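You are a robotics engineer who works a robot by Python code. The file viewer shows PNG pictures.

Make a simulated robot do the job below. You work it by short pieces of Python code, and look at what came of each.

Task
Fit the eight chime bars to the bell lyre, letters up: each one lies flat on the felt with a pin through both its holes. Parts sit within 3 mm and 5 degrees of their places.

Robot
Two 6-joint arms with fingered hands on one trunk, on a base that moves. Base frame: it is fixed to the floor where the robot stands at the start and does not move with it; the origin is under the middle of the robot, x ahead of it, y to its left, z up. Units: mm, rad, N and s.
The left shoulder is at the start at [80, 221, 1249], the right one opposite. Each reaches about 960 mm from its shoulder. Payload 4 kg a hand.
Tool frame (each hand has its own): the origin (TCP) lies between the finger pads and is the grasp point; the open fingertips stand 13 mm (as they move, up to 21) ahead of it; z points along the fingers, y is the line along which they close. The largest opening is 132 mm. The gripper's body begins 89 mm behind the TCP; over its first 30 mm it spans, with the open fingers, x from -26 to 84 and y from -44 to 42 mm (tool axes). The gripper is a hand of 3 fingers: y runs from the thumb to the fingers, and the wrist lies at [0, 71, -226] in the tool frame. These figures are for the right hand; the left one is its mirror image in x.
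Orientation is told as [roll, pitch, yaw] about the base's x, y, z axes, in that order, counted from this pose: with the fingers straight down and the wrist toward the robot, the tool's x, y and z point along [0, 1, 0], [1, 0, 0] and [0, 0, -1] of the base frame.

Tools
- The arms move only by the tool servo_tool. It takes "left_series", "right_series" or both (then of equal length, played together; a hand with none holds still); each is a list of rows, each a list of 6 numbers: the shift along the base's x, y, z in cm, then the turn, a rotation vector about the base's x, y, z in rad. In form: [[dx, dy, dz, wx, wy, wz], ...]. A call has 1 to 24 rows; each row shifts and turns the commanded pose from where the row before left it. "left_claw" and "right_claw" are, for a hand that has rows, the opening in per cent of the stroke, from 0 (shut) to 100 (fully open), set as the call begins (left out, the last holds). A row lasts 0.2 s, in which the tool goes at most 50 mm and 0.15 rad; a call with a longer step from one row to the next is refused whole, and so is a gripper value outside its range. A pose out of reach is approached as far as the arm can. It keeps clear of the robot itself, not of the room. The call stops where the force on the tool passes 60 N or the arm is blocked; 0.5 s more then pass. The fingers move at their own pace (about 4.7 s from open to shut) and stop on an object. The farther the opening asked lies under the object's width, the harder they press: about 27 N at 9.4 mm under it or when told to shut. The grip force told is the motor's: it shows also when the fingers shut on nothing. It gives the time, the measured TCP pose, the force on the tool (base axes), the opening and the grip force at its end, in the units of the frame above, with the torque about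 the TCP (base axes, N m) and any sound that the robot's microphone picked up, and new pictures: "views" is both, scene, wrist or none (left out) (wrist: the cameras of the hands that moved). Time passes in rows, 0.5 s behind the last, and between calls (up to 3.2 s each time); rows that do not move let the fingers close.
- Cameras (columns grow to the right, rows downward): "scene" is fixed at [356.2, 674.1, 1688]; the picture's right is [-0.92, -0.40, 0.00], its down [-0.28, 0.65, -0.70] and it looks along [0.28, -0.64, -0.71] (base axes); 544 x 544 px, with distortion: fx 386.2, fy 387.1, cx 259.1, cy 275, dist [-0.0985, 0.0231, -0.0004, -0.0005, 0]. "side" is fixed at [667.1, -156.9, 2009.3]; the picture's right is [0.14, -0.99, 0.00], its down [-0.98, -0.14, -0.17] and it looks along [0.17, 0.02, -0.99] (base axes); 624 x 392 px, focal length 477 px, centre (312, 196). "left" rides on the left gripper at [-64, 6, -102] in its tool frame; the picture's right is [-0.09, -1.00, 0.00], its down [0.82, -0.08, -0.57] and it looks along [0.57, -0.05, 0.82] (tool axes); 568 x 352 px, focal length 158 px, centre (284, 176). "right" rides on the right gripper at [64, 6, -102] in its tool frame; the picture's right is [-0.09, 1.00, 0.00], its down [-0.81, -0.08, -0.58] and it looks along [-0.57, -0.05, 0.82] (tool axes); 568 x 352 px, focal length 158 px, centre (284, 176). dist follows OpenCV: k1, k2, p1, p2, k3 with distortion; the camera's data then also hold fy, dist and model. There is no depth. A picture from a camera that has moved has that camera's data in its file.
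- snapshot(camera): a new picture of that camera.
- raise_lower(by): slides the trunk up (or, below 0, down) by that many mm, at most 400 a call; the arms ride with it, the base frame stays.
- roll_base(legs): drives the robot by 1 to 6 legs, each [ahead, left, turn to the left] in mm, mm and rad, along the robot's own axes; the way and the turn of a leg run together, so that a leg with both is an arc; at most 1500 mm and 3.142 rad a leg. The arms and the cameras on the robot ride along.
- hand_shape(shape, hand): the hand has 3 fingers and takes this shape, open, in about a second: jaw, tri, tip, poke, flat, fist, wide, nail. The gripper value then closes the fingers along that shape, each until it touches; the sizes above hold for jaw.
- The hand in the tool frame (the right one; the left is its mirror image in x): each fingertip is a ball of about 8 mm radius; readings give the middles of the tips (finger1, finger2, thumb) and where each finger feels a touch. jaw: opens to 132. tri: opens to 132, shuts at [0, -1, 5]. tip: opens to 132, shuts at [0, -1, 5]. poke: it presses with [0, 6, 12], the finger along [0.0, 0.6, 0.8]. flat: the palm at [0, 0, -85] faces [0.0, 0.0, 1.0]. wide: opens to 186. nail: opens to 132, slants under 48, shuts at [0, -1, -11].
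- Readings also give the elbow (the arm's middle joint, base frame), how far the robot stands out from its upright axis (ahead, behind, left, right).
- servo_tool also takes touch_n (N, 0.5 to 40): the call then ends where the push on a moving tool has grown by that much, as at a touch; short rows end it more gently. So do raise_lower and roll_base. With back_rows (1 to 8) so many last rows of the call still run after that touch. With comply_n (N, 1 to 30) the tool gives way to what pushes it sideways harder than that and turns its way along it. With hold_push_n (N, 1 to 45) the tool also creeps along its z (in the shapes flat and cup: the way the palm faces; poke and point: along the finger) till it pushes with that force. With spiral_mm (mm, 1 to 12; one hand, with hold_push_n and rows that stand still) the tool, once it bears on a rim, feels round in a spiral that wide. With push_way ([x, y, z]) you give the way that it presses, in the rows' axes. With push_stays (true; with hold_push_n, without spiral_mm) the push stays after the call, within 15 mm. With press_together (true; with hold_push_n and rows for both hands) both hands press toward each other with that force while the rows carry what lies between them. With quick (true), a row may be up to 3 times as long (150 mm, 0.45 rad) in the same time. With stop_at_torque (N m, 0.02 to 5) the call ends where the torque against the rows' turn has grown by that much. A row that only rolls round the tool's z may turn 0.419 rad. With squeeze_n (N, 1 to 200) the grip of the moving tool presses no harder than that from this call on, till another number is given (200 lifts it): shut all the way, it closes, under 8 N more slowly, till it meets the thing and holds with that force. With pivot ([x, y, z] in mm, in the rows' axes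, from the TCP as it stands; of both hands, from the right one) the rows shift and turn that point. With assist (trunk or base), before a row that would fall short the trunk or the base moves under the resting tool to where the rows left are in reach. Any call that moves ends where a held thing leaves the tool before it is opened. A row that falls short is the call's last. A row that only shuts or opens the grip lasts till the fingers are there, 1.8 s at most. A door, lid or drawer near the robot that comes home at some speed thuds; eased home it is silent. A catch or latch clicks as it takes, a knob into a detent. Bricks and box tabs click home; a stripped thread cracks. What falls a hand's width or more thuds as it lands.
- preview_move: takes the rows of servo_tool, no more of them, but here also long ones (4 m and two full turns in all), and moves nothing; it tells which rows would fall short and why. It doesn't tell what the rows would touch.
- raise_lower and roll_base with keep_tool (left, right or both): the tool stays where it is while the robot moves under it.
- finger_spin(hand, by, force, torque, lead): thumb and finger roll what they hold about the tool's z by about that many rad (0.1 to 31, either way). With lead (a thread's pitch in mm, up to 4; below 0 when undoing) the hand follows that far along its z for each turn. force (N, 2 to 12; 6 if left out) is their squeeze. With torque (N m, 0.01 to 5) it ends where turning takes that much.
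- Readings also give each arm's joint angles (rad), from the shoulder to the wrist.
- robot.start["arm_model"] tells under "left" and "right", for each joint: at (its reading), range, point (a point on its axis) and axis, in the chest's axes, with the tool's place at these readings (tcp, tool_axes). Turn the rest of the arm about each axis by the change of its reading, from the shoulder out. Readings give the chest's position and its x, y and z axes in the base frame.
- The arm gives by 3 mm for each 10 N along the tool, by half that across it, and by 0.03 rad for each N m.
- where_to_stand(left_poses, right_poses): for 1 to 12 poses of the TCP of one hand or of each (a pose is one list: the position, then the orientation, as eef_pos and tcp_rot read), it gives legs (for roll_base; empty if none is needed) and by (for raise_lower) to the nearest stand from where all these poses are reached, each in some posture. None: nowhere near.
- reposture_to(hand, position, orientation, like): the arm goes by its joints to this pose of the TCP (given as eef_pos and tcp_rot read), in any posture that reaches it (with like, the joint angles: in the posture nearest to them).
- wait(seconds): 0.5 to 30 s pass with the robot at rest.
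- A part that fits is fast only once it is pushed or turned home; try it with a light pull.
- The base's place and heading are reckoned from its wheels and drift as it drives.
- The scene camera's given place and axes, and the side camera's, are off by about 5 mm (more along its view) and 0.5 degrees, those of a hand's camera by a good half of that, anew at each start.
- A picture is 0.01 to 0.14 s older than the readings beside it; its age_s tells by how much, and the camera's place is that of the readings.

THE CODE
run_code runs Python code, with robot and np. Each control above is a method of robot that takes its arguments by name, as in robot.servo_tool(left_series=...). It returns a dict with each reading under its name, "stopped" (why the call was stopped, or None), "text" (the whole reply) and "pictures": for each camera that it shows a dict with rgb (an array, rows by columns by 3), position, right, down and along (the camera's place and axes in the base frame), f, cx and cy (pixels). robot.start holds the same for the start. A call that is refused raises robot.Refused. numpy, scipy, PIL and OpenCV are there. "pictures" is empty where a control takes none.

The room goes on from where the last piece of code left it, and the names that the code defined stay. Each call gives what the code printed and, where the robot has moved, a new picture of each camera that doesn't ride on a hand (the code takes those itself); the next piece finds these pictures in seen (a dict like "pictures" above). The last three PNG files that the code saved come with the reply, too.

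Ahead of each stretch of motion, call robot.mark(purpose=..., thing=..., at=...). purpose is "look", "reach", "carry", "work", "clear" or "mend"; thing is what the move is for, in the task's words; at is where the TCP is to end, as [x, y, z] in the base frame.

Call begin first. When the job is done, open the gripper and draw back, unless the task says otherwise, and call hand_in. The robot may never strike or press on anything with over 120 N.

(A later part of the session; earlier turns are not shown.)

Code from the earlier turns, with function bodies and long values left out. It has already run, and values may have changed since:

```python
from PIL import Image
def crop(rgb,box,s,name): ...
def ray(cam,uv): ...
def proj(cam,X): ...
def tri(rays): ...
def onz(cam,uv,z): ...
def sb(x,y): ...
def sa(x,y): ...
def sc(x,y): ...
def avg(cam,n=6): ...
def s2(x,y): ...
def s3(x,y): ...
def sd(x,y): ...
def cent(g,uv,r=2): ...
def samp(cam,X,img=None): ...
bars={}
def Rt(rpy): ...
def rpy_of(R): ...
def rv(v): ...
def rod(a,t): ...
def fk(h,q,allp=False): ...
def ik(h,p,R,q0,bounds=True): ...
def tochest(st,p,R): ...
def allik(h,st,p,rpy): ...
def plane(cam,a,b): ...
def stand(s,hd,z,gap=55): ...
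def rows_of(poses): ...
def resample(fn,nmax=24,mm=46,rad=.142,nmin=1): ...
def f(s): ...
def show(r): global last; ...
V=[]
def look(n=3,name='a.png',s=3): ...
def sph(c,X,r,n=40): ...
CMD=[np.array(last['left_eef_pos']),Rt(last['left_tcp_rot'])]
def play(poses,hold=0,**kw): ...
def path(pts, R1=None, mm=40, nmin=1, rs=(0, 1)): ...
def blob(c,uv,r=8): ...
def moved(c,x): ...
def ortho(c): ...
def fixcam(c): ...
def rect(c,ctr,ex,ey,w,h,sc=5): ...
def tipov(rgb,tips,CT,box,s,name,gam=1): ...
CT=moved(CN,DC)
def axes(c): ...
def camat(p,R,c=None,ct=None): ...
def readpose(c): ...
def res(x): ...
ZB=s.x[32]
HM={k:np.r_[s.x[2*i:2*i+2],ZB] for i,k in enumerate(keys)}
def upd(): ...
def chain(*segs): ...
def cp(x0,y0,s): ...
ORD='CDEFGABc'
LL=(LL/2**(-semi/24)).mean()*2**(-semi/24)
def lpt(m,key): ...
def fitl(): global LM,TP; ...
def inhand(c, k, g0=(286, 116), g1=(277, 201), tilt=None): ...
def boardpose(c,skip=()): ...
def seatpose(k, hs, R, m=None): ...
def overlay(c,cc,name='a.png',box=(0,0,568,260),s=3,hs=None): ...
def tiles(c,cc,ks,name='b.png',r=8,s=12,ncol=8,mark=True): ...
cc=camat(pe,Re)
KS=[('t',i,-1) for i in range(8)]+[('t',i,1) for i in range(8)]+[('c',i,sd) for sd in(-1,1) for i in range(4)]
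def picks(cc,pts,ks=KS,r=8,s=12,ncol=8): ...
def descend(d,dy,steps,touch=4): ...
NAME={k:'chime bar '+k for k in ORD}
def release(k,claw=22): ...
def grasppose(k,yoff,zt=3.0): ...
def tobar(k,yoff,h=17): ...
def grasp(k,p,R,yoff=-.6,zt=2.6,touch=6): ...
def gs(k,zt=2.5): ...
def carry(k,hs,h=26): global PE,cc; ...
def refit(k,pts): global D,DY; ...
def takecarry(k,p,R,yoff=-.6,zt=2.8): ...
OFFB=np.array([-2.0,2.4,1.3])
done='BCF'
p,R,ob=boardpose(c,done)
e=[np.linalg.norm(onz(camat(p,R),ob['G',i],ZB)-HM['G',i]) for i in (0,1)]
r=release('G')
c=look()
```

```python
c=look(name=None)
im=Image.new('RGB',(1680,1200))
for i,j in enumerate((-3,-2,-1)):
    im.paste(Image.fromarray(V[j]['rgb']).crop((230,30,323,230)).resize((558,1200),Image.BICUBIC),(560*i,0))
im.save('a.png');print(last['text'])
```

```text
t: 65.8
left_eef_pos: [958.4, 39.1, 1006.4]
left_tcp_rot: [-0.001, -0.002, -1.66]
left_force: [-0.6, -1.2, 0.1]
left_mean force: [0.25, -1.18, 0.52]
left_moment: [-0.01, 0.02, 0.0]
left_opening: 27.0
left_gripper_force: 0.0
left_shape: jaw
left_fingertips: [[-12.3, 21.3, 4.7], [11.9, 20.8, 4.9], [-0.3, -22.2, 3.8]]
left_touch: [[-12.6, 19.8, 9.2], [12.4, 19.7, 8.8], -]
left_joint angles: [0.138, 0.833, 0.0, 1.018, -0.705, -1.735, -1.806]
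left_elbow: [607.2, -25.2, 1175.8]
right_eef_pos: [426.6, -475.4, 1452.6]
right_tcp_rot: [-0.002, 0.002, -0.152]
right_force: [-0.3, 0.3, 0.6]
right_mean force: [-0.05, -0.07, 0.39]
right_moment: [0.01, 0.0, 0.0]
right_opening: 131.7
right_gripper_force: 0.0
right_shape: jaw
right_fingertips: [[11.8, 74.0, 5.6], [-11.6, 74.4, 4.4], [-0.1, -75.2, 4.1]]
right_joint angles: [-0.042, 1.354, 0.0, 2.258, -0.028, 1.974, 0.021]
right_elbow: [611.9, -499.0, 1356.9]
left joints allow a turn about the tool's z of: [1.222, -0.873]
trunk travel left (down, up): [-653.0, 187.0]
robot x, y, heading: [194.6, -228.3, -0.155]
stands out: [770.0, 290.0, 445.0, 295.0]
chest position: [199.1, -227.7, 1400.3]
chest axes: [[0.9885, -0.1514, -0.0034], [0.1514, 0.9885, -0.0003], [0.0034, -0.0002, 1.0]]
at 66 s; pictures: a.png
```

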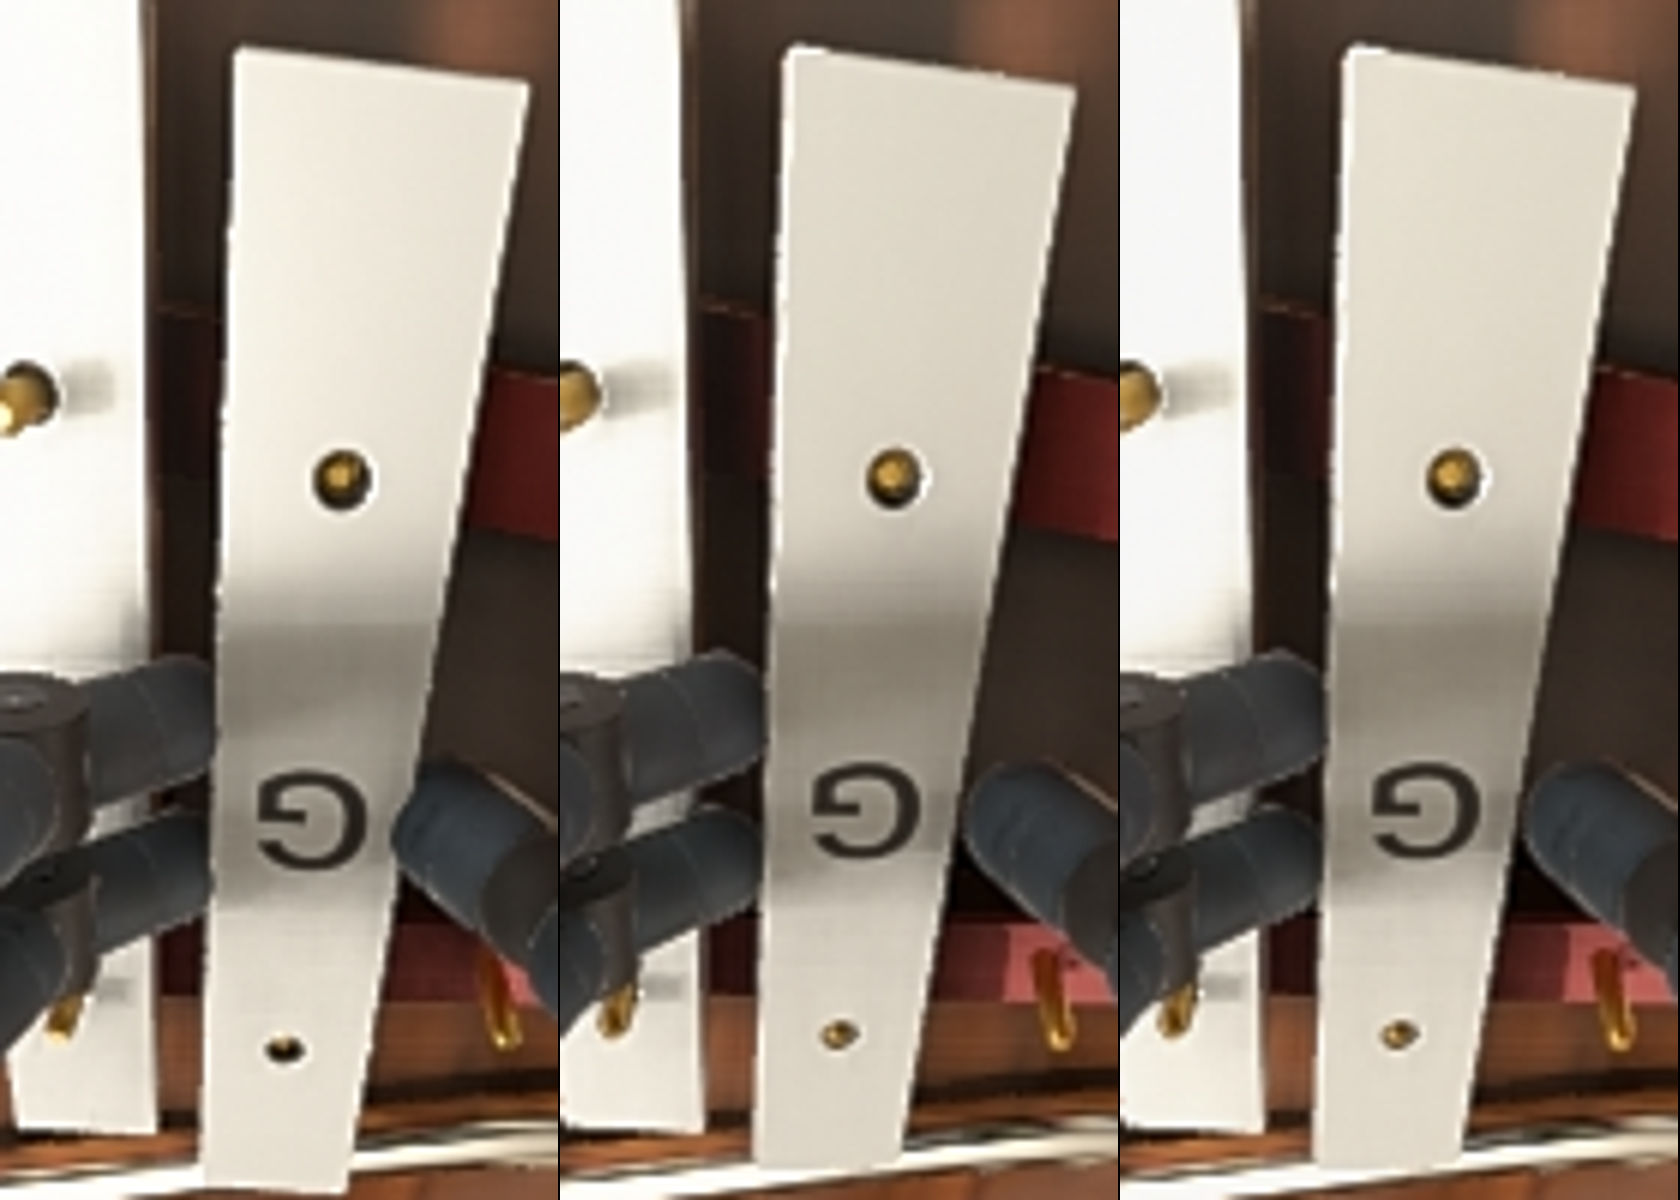

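```python
r=play([(CMD[0]+[0,-.5,1.],CMD[1]),(CMD[0]+[0,-.7,2.],CMD[1])],left_claw=26);c=look();print(r.get('left_touch'))
```

```text
stopped None t 66.9 pos [959.4, 38.4, 1007.9] rot [-0.001, -0.002, -1.66] F [-0.6, 1.3, 2.0] M [-0.03, -0.02, -0.04] open 37.2 gf 0.1
[[-12.2, 25.9, 13.6], [11.1, 26.4, 13.9], None]
at 67 s; pictures: scene, side, a.png
```

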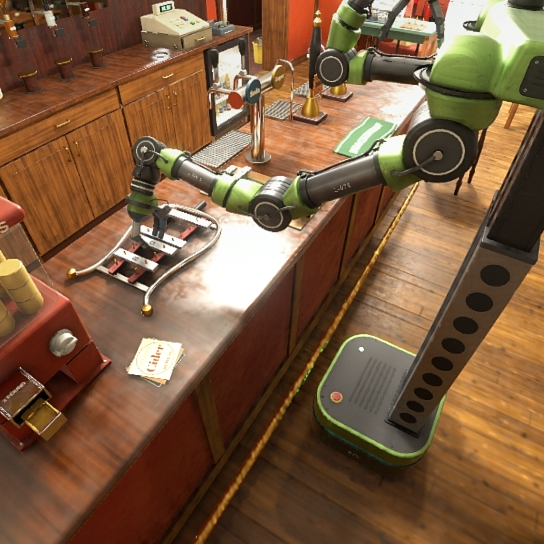

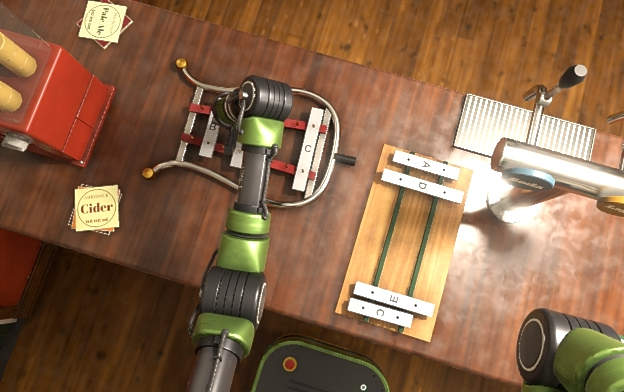

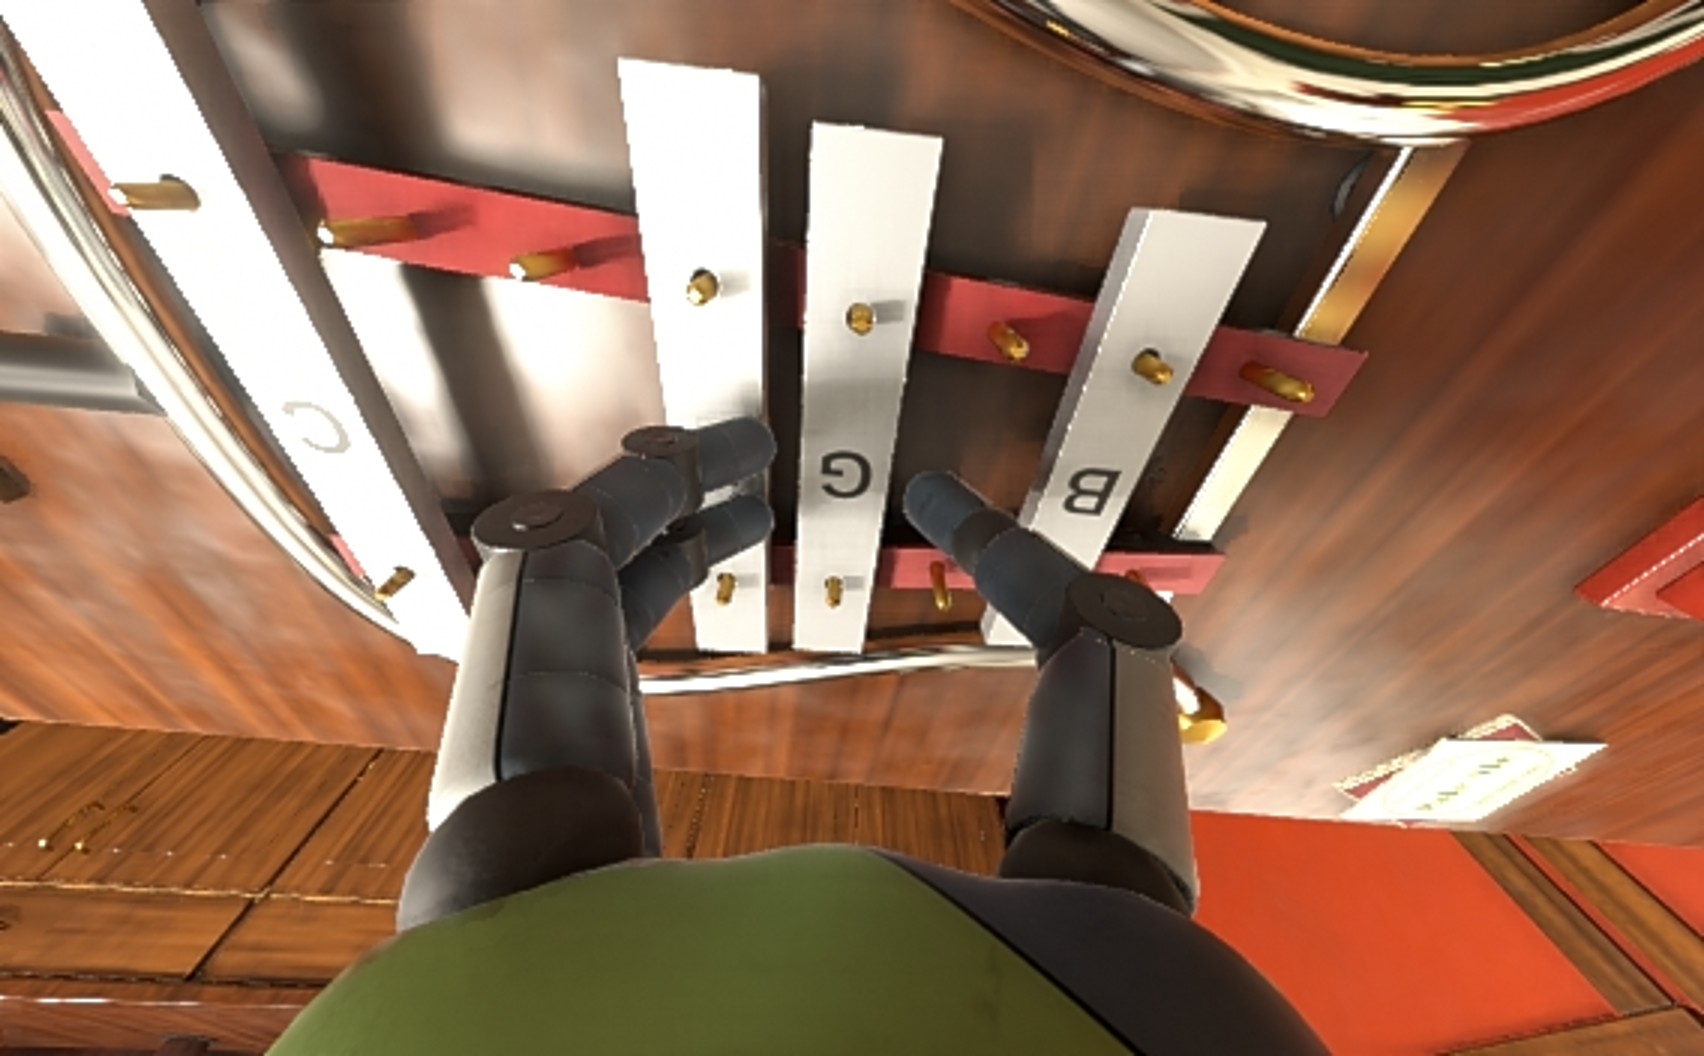

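```python
def tobar(k,yoff,h=17,claw=21.5,pose=None):
    pg,Rg=pose or grasppose(k,yoff);t=pg+OFFB+[0,0,h];p0=CMD[0].copy()
    robot.mark(purpose='reach',thing=NAME[k],at=[float(x) for x in pg])
    up=np.array([p0[0],p0[1],1023.])
    ps=chain(dict(pts=[up],mm=16),dict(pts=[up+[0,0,45],t+[0,0,60],t+[0,0,8]],R1=Rg,mm=44),dict(pts=[t]))
    pv=robot.preview_move(left_series=rows_of([tuple(CMD)]+ps))['text'];assert pv.startswith('every'),pv
    return play(ps,left_claw=claw)
OFFB=np.array([-.5,2.4,.5]);done='BCFG'
r=tobar('D',-.8);c=look()
p,R,ob=boardpose(c,done);print(p,rpy_of(R),CMD[0]-p,r['left_fingertips'])
```

```text
stopped None t 71.2 pos [896.9, -365.6, 1007.4] rot [-0.008, -0.005, 2.977] F [-0.4, -0.8, 0.0] M [-0.02, -0.01, -0.04] open 27.3 gf 0.0
boardpose [-0.4052 -0.7904 -0.0338 -0.0013  0.0009 -0.0008] {'A0': (-0.0, -0.2), 'D0': (0.0, 0.2), 'D1': (0.0, 0.1), 'E1': (-0.0, -0.0)}
[ 896.61874298 -365.89224849 1006.60838937] [-0.00321814 -0.00015651  2.97639368] [-1.04692449  3.13661852  1.25803324] [[-11.2, 22.0, 6.0], [12.1, 21.8, 5.5], [0.4, -23.3, 4.2]]
at 71 s; pictures: scene, side, a.png
```

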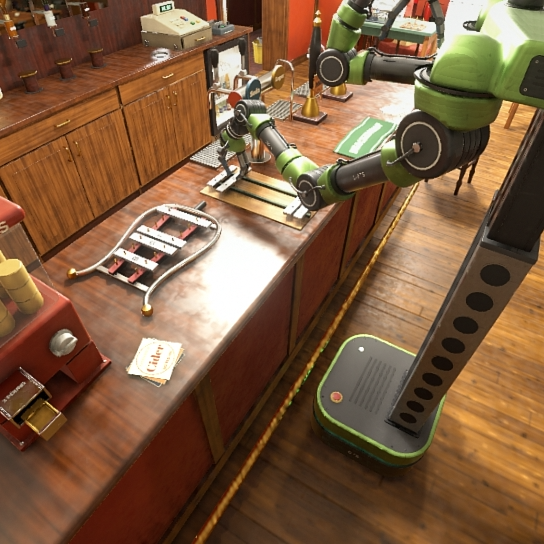

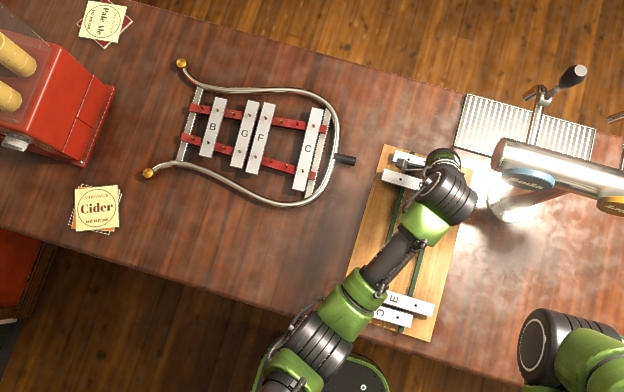

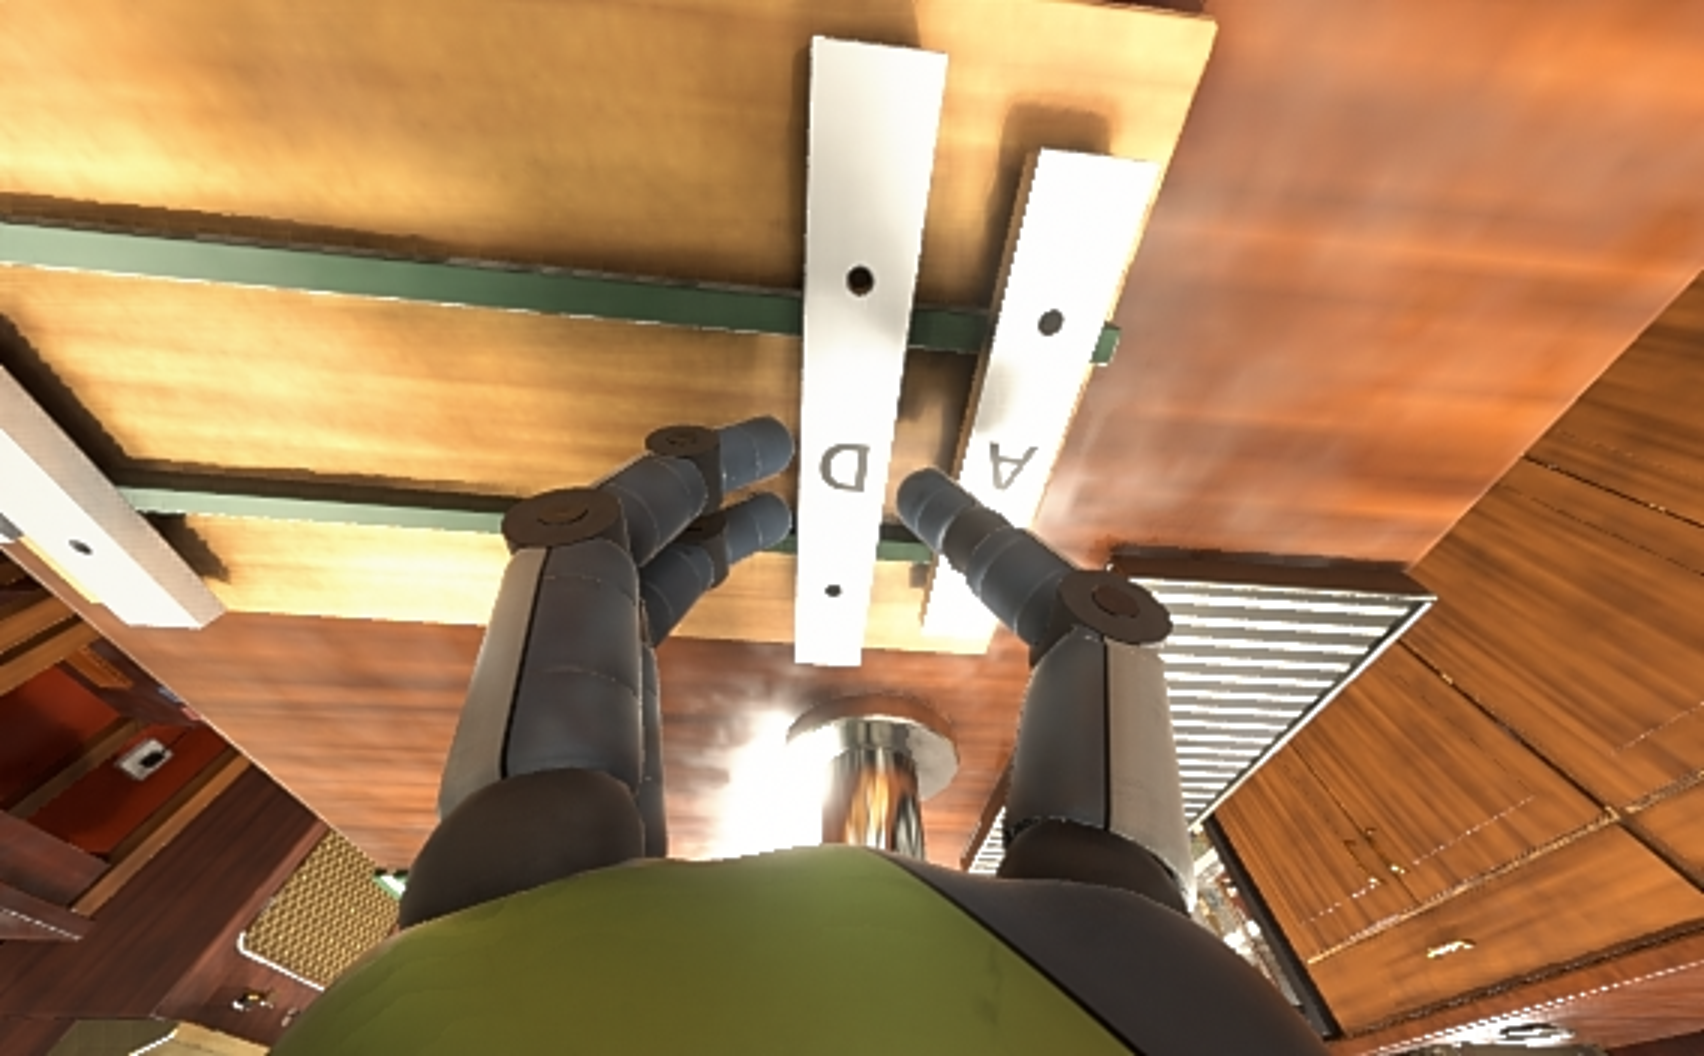

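```python
def takecarry(k,p,R,yoff=-.6,zt=3.6):
    r=grasp(k,p,R,yoff,zt);c=look(name='c.png',s=2)
    if r['stopped']: return
    hs=inhand(c,k,**gs(k));print(np.round(hs,2))
    if 20.5<r['left_opening']<27 and r['left_gripper_force']>14 and hs[0][2]<4.2 and all(t is not None and len(t)==3 for t in r['left_touch']):
        carry(k,hs,25.5)
OFFL=np.array([-1.2,2.3,.8])
takecarry('D',p,R,-.6,3.6)
```

```text
corr [ -0.35   0.7  -15.64] 0.0031
stopped None t 72.5 pos [897.7, -364.9, 991.7] rot [-0.008, -0.005, 2.977] F [-0.5, 0.0, 0.3] M [0.0, -0.02, -0.04] open 27.3 gf 0.1
stopped None t 73.7 pos [898.2, -364.5, 991.1] rot [-0.008, -0.005, 2.977] F [-0.5, -0.1, 1.3] M [0.0, 0.02, -0.03] open 22.6 gf 20.7
[[-11.4, 18.8, 5.5], [12.3, 19.1, 5.1], [0.0, -17.6, 3.8]] [[-12.4, 13.0, 5.0], [11.1, 12.5, 4.8], [0.9, -13.4, 2.6]]
[[-49.41   0.14   2.47]
 [ 49.19   0.     2.47]]
stopped None t 77.7 pos [947.6, -69.2, 1018.0] rot [-0.001, -0.001, -1.665] F [-0.1, 0.4, -1.2] M [0.03, 0.01, -0.03] open 22.5 gf 19.6
[-0.033, 0.841, 0.0, 1.038, -0.73, -1.862, -1.705] [[-11.1, 13.4, 5.1], [10.9, 13.4, 5.1], [-0.4, -13.0, 3.2]]
[[-49.43   0.13   2.58]
 [ 49.18   0.08   2.58]]
at 78 s; pictures: scene, side, c.png, a.png, b.png
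```

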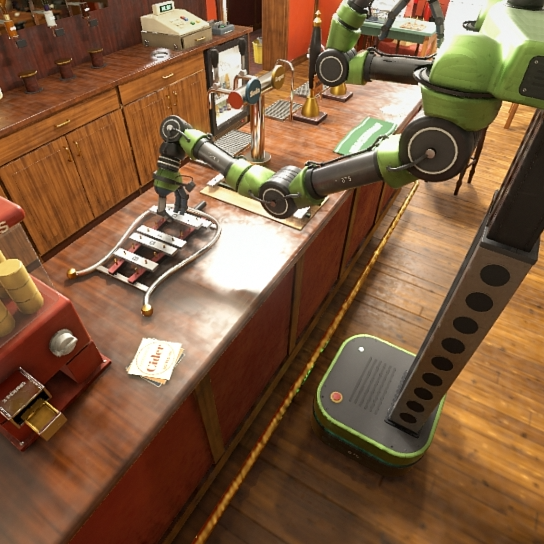

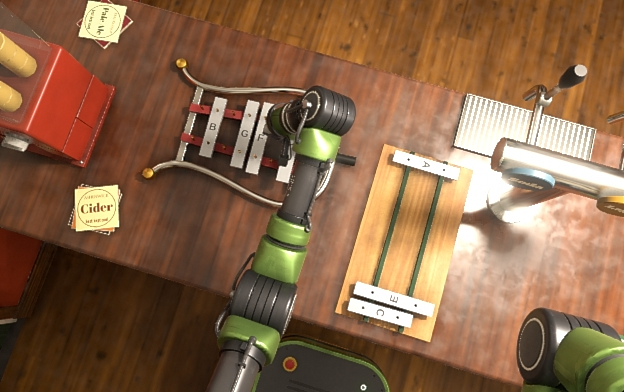

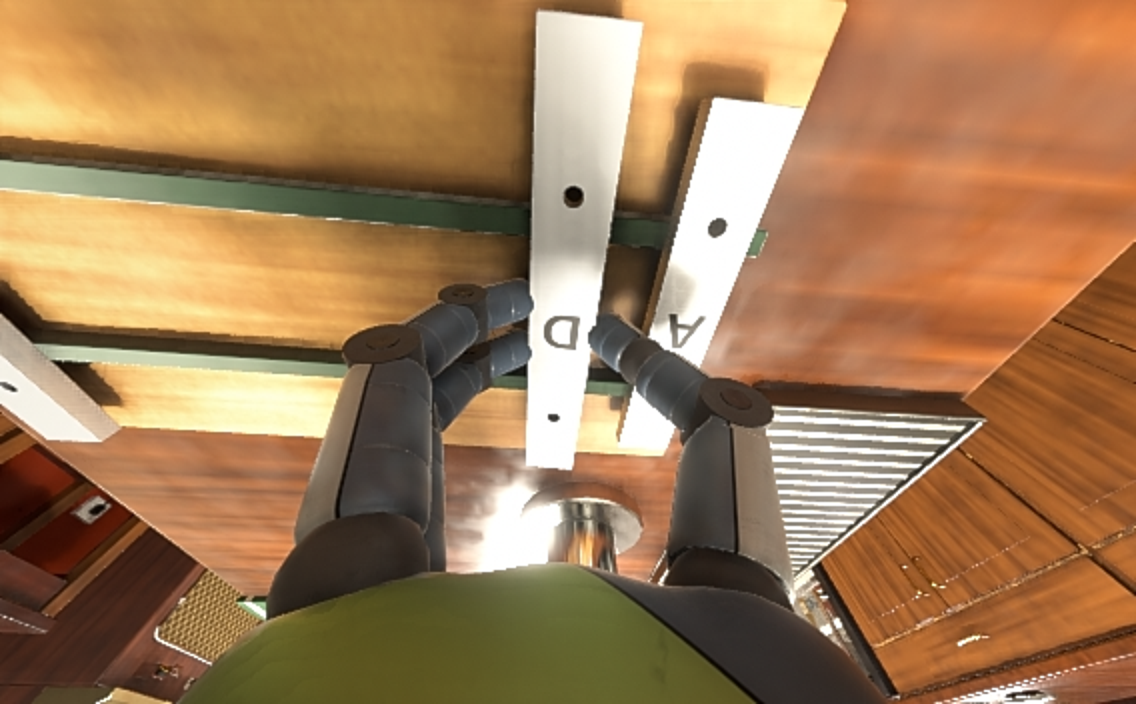

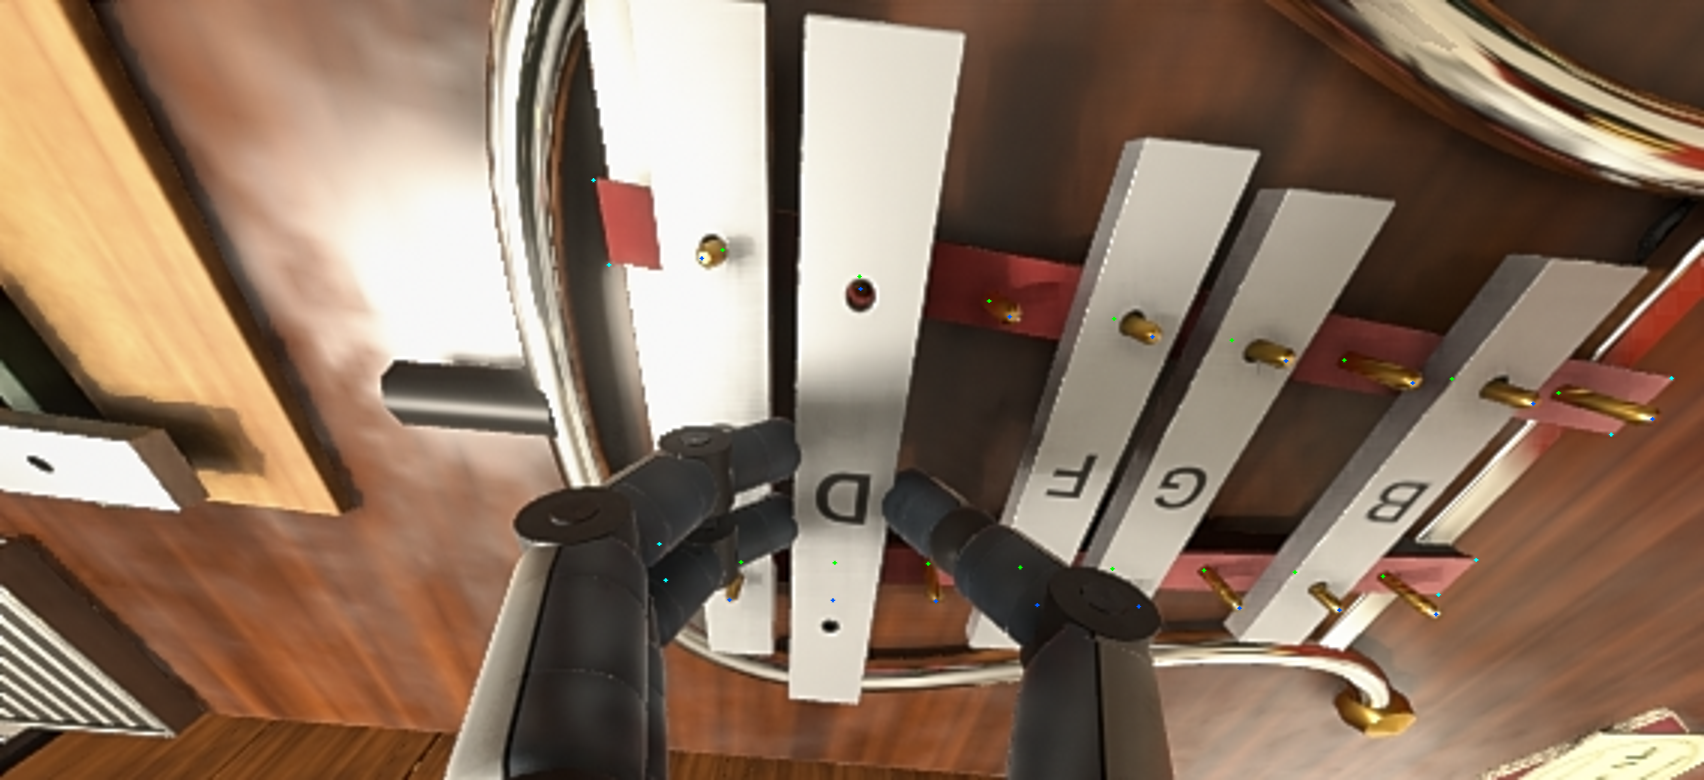

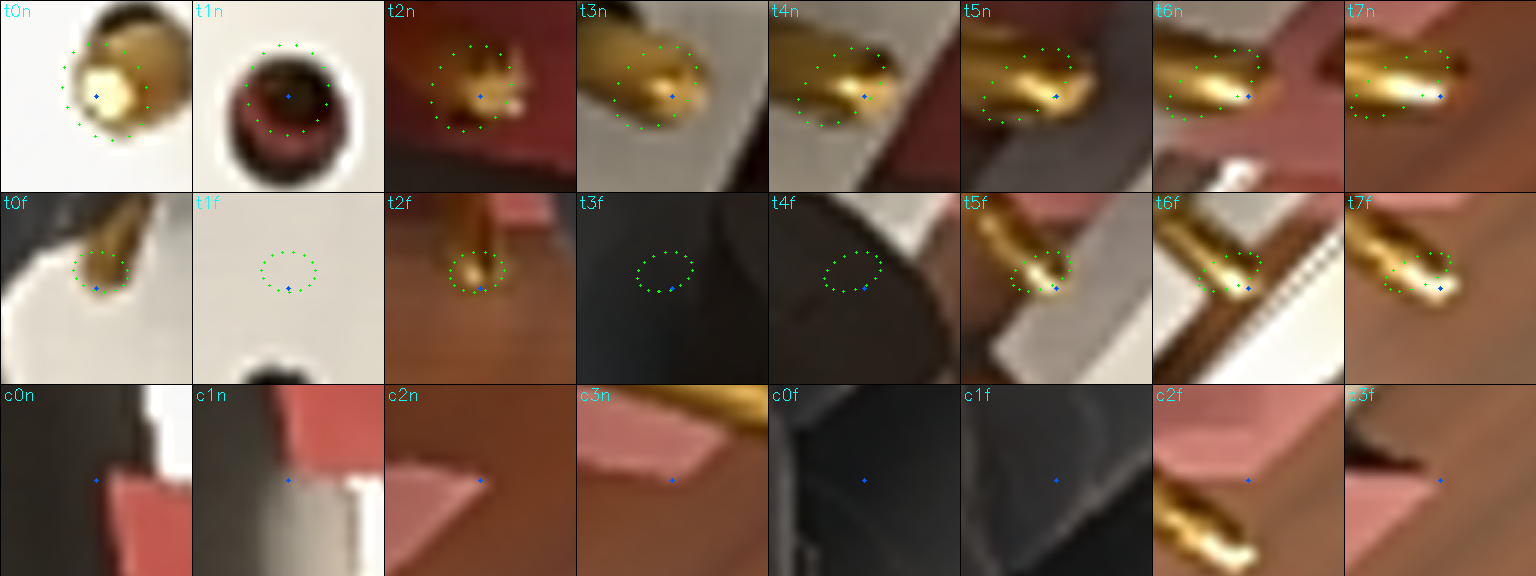

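```python
refit('D',[(105,93),(496,94),(684,96),(877,95),(1072,93),(1258,94),(100,285),(485,282),(1057,284),(1247,285),(1445,286),(105,471),(293,472),(492,481),(681,480),(1252,479),(1444,479)])
if np.abs(D[:2]).max()<2 and abs(DY)<.015:
    r=descend(D+[.3,-.2,12.],DY,[.7,1.3,2,2,2,2,2,2],3.5);c=look();print(r['left_touch'])
```

```text
4 [ 0.2241  0.1426 -0.4089  0.0029 -0.001   0.0002]
5 [-0.0353 -0.0914 -0.5487  0.0038 -0.0012  0.0001]
10 [-0.4346  0.8197  0.0178  0.0028 -0.0076  0.0001]
14 [-0.1962 -0.2412  0.0005  0.0035 -0.0004 -0.0002]
18 [-0.1183 -0.2164  0.4561  0.004  -0.0015 -0.0004]
25 [ 0.6171 -0.2453  0.4711  0.0019 -0.0054  0.0007]
cost 24.459910995968805 232 [ 956.301   20.578  981.933   -0.092   36.001   20.786 -156.08    64.152 -156.048   46.114  155.636   44.088  155.692   25.929]
{('t', 0, -1): (0.0, -0.2), ('t', 2, -1): (-0.3, -0.1), ('t', 3, -1): (0.1, -0.2), ('t', 4, -1): (-0.0, -0.0), ('t', 5, -1): (-0.3, 0.2), ('t', 6, -1): (0.1, 0.2), ('t', 0, 1): (0.2, -0.1), ('t', 2, 1): (0.1, 0.2), ('t', 5, 1): (0.3, 0.1), ('t', 6, 1): (0.4, 0.1), ('t', 7, 1): (-0.2, 0.0), ('c', 0, -1): (-0.2, 0.0), ('c', 1, -1): (0.1, 0.1), ('c', 2, -1): (-0.0, -0.1), ('c', 3, -1): (0.0, -0.0), ('c', 2, 1): (-0.1, -0.1), ('c', 3, 1): (-0.0, -0.0)}
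[ 947.68593612  -69.82463107 1018.29175318] [ 0.00344394  0.0015413  -1.66429782] off [-0.6  3.1  1.5] corr [  0.45   0.87 -24.77] 0.0007406568271554753 0.33965269526410147
stopped None t 79.7 pos [949.4, -67.8, 1004.6] rot [-0.001, -0.001, -1.665] F [-0.3, -0.9, -0.7] M [-0.02, -0.03, 0.03] open 22.5 gf 20.0
[[-12.1, 12.5, 5.2], [12.2, 12.1, 5.0], [0.3, -13.8, 2.7]]
at 80 s; pictures: scene, side, b.png, a.png
```

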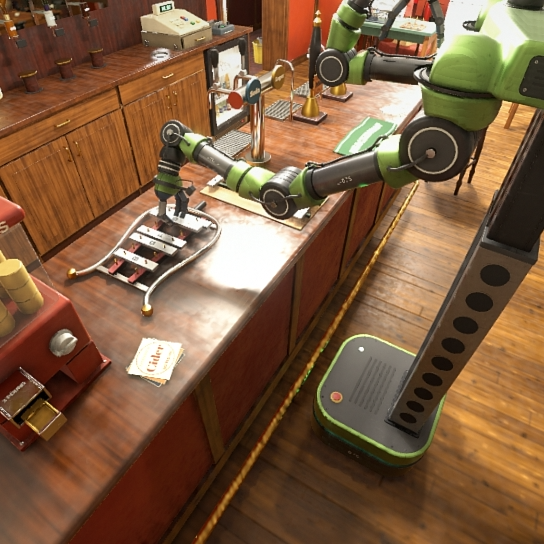

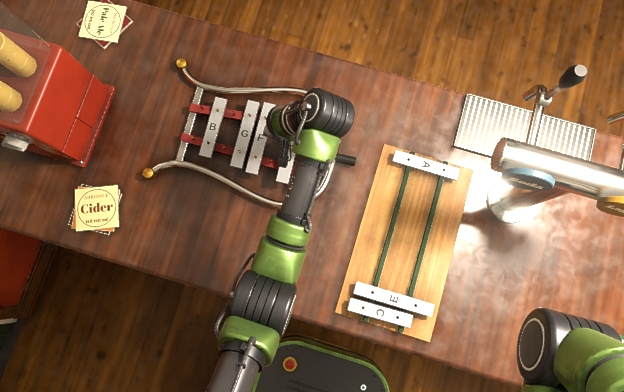

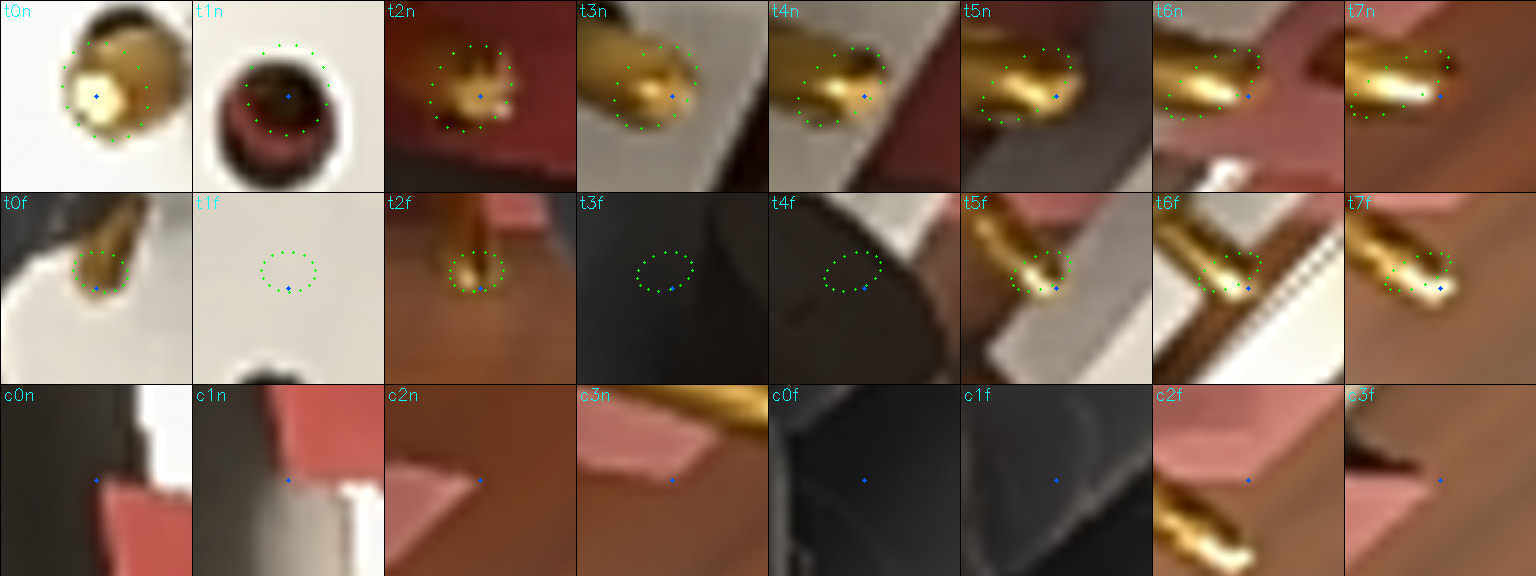

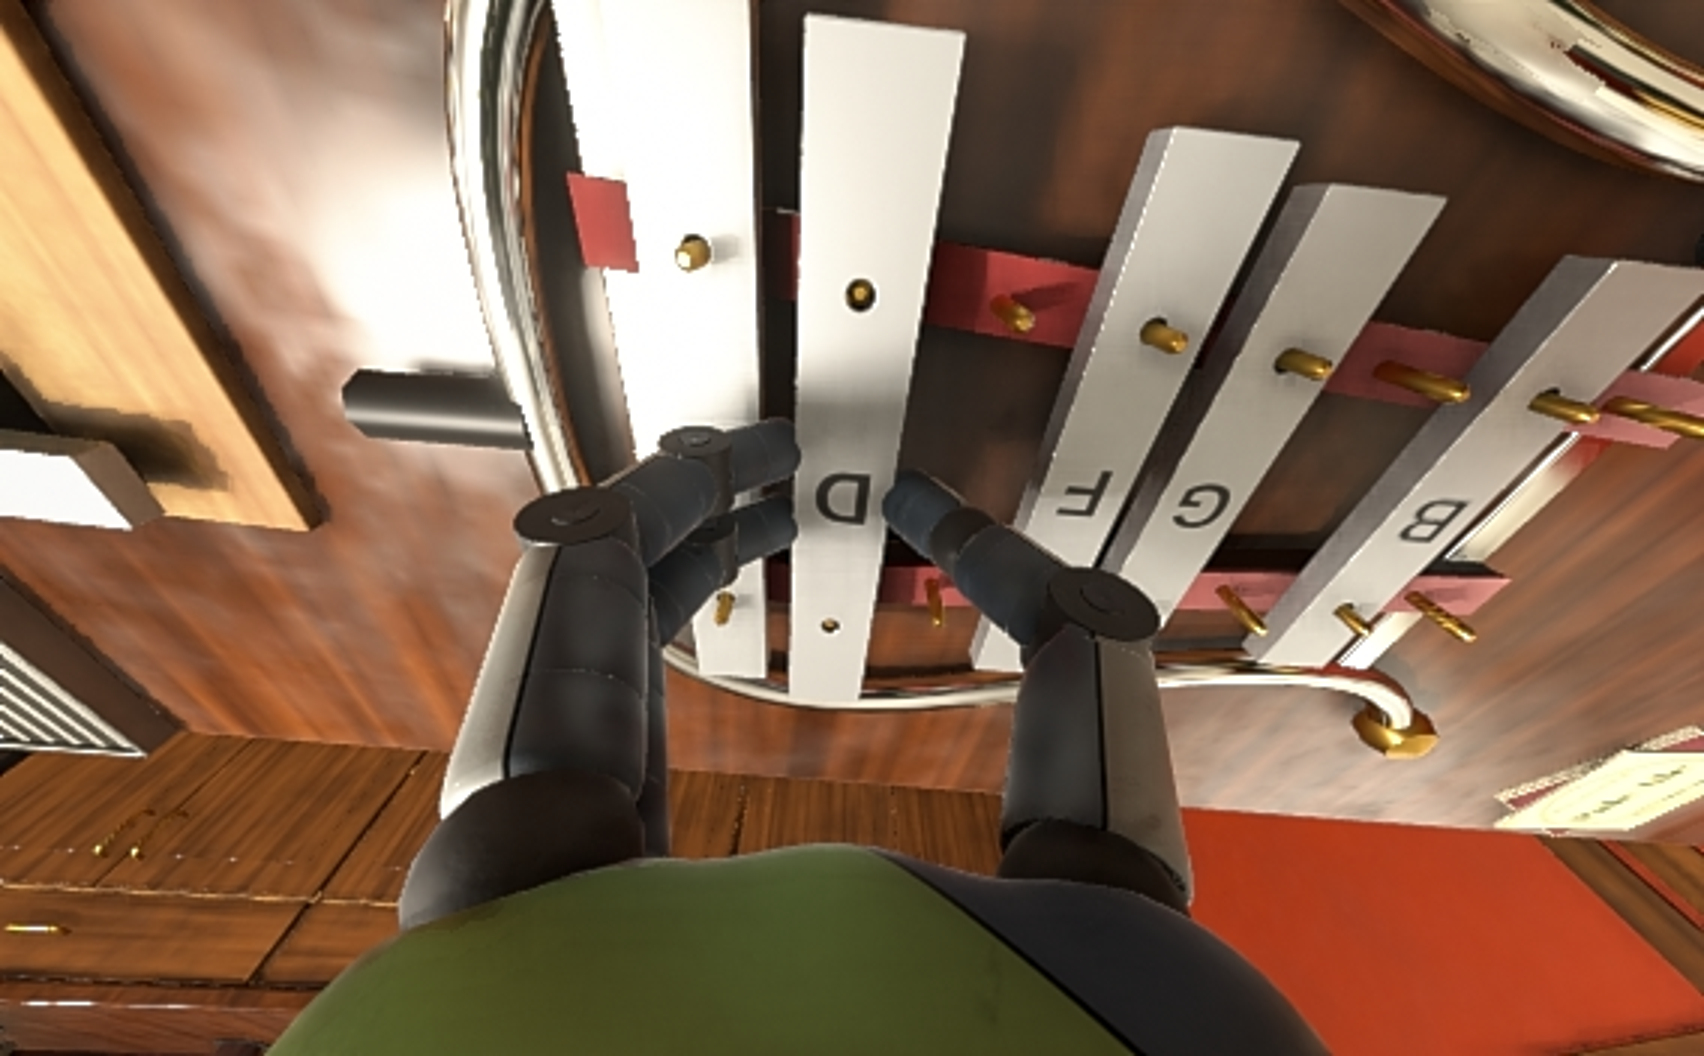

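```python
def letgo(k):
    robot.mark(purpose='clear',thing=NAME[k],at=[float(x) for x in CMD[0]+[0,0,18]])
    r=play([(CMD[0]+[0,0,z],CMD[1]) for z in (.8,2.2,3.6)],left_claw=26);c=look();print(r.get('left_touch'))
letgo('D')
```

```text
stopped None t 81.3 pos [949.1, -69.2, 1010.2] rot [-0.001, -0.001, -1.665] F [0.2, 0.5, 1.0] M [-0.03, -0.01, 0.01] open 33.3 gf 0.0
None
at 81 s; pictures: scene, side, a.png
```

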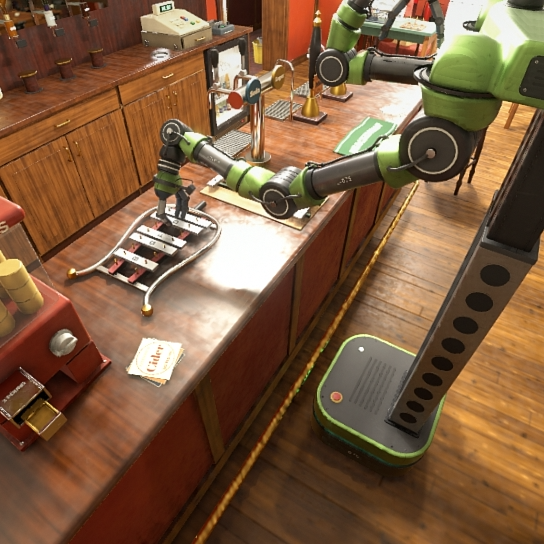

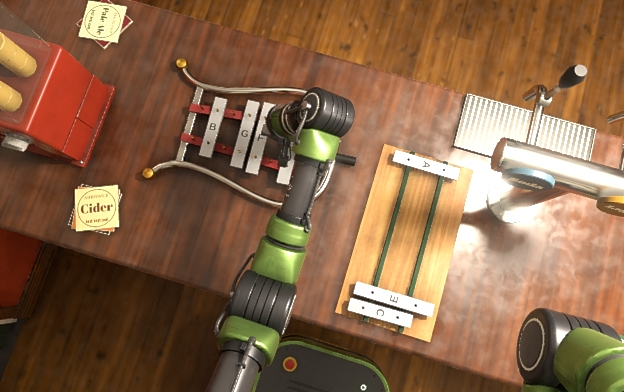

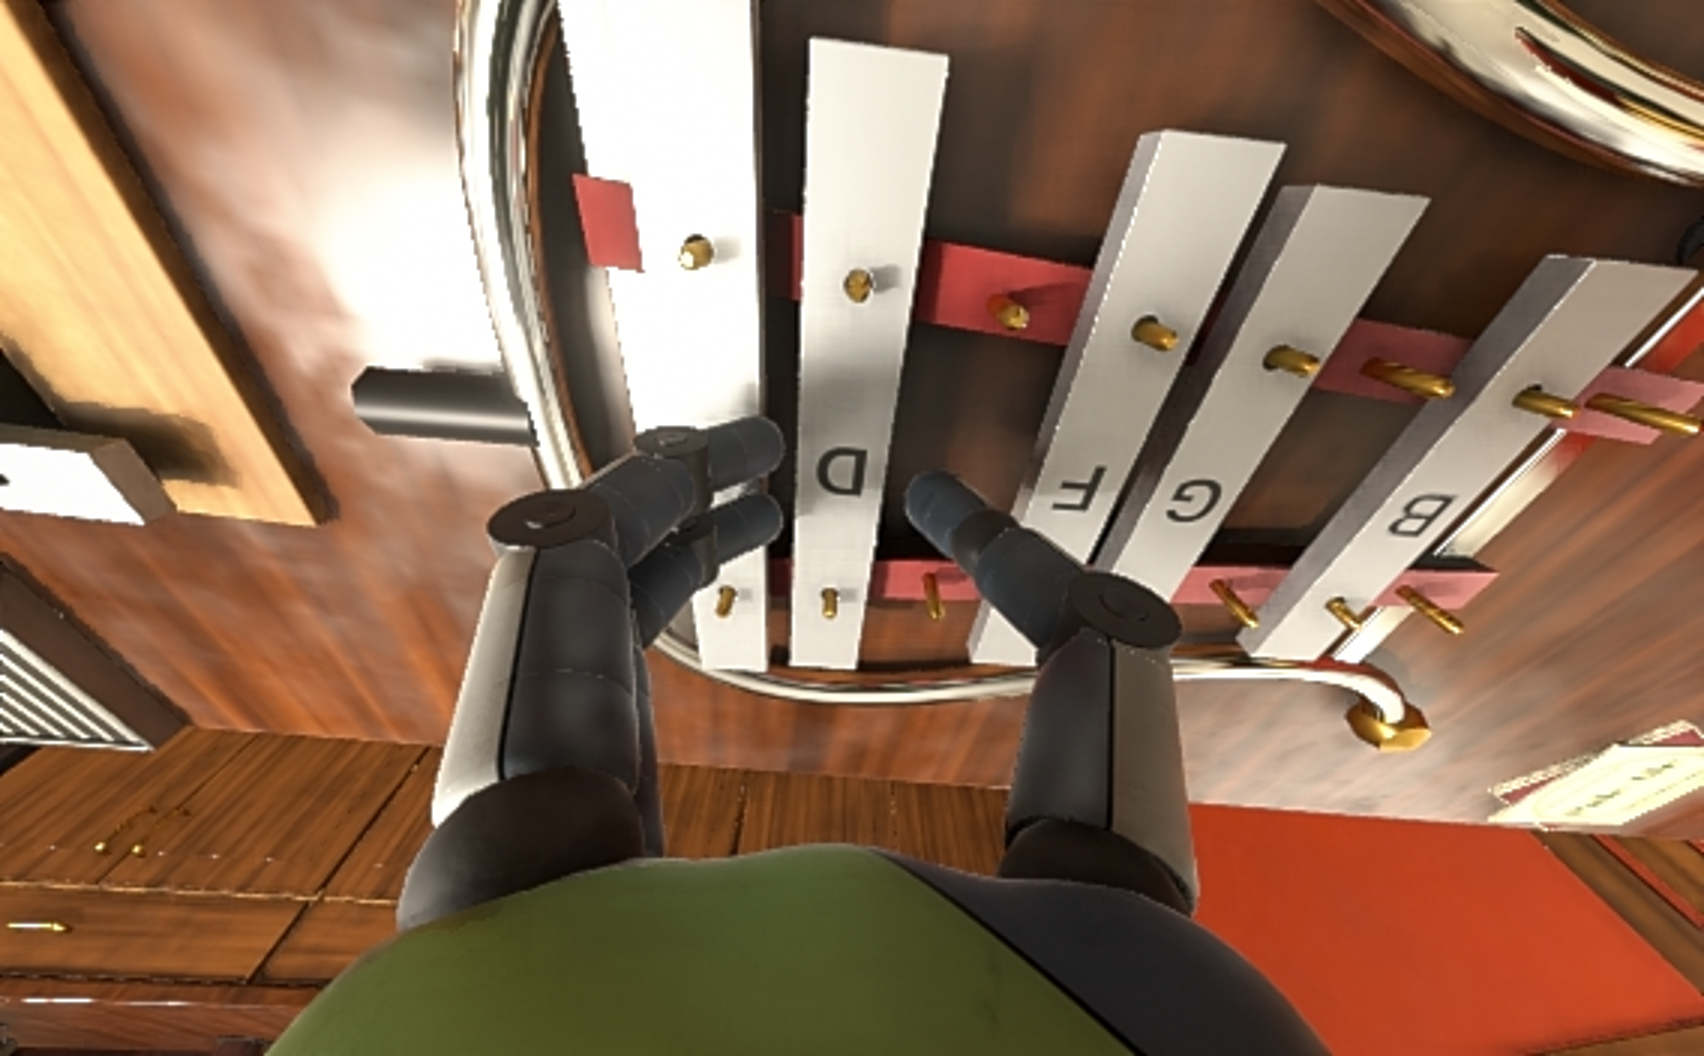

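```python
XO={k:0. for k in ORD};XO['A']=6.
def grasppose(k,yoff,zt=3.0):
    b=bars[k];Rg=Rt([0,0,np.pi+b['yaw']]);return b['c']-Rg@np.array([XO[k],yoff,zt]),Rg
def gs(k,zt=2.5):
    L=LL[ORD.index(k)];return dict(g0=proj(CT,[XO[k]-L/2,-.2,zt]),g1=proj(CT,[XO[k]+L/2,-.2,zt]))
def tobar(k,yoff,h=17,claw=None,pose=None,rs=(0,1)):
    pg,Rg=pose or grasppose(k,yoff);t=pg+OFFB+[0,0,h];p0=CMD[0].copy()
    robot.mark(purpose='reach',thing=NAME[k],at=[float(x) for x in pg])
    up=np.array([p0[0],p0[1],1023.])
    ps=chain(dict(pts=[up],mm=16),dict(pts=[up+[0,0,40],t+[0,0,55],t+[0,0,8]],R1=Rg,mm=44,rs=rs),dict(pts=[t]))
    print('wrist min y',min((p+R@[0,71,-226])[1] for p,R in ps))
    pv=robot.preview_move(left_series=rows_of([tuple(CMD)]+ps))['text'];assert pv.startswith('every'),pv
    return play(ps,**({} if claw is None else dict(left_claw=claw)))
def carry(k,hs,h=26):
    global cc,PE
    ps_,Rs_,dy,dz=seatpose(k,hs,Rt([0,0,-np.pi/2+LM[3]]));t=ps_+OFFL+[0,0,h];p0=CMD[0].copy()
    robot.mark(purpose='carry',thing=NAME[k],at=[float(x) for x in ps_])
    ps=chain(dict(pts=[p0+[0,0,6]]),dict(pts=[p0+[0,0,22]]),dict(pts=[p0+[0,40 if k=='A' else 15,70],t+[0,0,50],t+[0,0,8]],R1=Rs_,mm=44,rs=(.05 if k=='A' else 0,1)),dict(pts=[t]))
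    print('wrist min y',min((p+R@[0,71,-226])[1] for p,R in ps))
    pv=robot.preview_move(left_series=rows_of([tuple(CMD)]+ps))['text'];assert pv.startswith('every'),pv
    r=play(ps);print(r['left_joint angles'],r.get('left_touch'))
    c=look(name=None);p,R=readpose(c);PE=((p+ps_+[0,0,h])/2,rv([.003,-.002,0])@R);cc=camat(*PE);overlay(c,cc);tiles(c,cc,KS)
    print(np.round(inhand(c,k,**gs(k)),2))
    return r
done='BCFGD';OFFB=np.array([-.8,2.8,.8])
r=tobar('A',-.5,rs=(0,.88));c=look()
p,R,ob=boardpose(c,done);print(p,rpy_of(R),CMD[0]-p,r['left_fingertips'])
crop(avg('side',2)['rgb'],(380,90,560,230),6,'b.png')
```

```text
wrist min y -348.7370626444838
stopped None t 85.3 pos [945.3, -362.8, 1007.0] rot [0.002, -0.001, 2.977] F [-1.3, 0.2, 1.0] M [-0.02, 0.03, 0.02] open 33.3 gf 0.1
boardpose [-1.5995  0.5749 -0.2202  0.0001  0.0002  0.0004] {'A0': (-0.0, -0.0), 'A1': (0.0, -0.0)}
[ 943.79167652 -362.61865947 1006.6097211 ] [0.00568796 0.00227062 2.97867052] [0.59394765 2.53959371 1.55670152] [[-12.0, 24.4, 4.4], [12.0, 24.9, 4.5], [-0.3, -26.4, 4.4]]
at 85 s; pictures: scene, side, a.png, b.png
```

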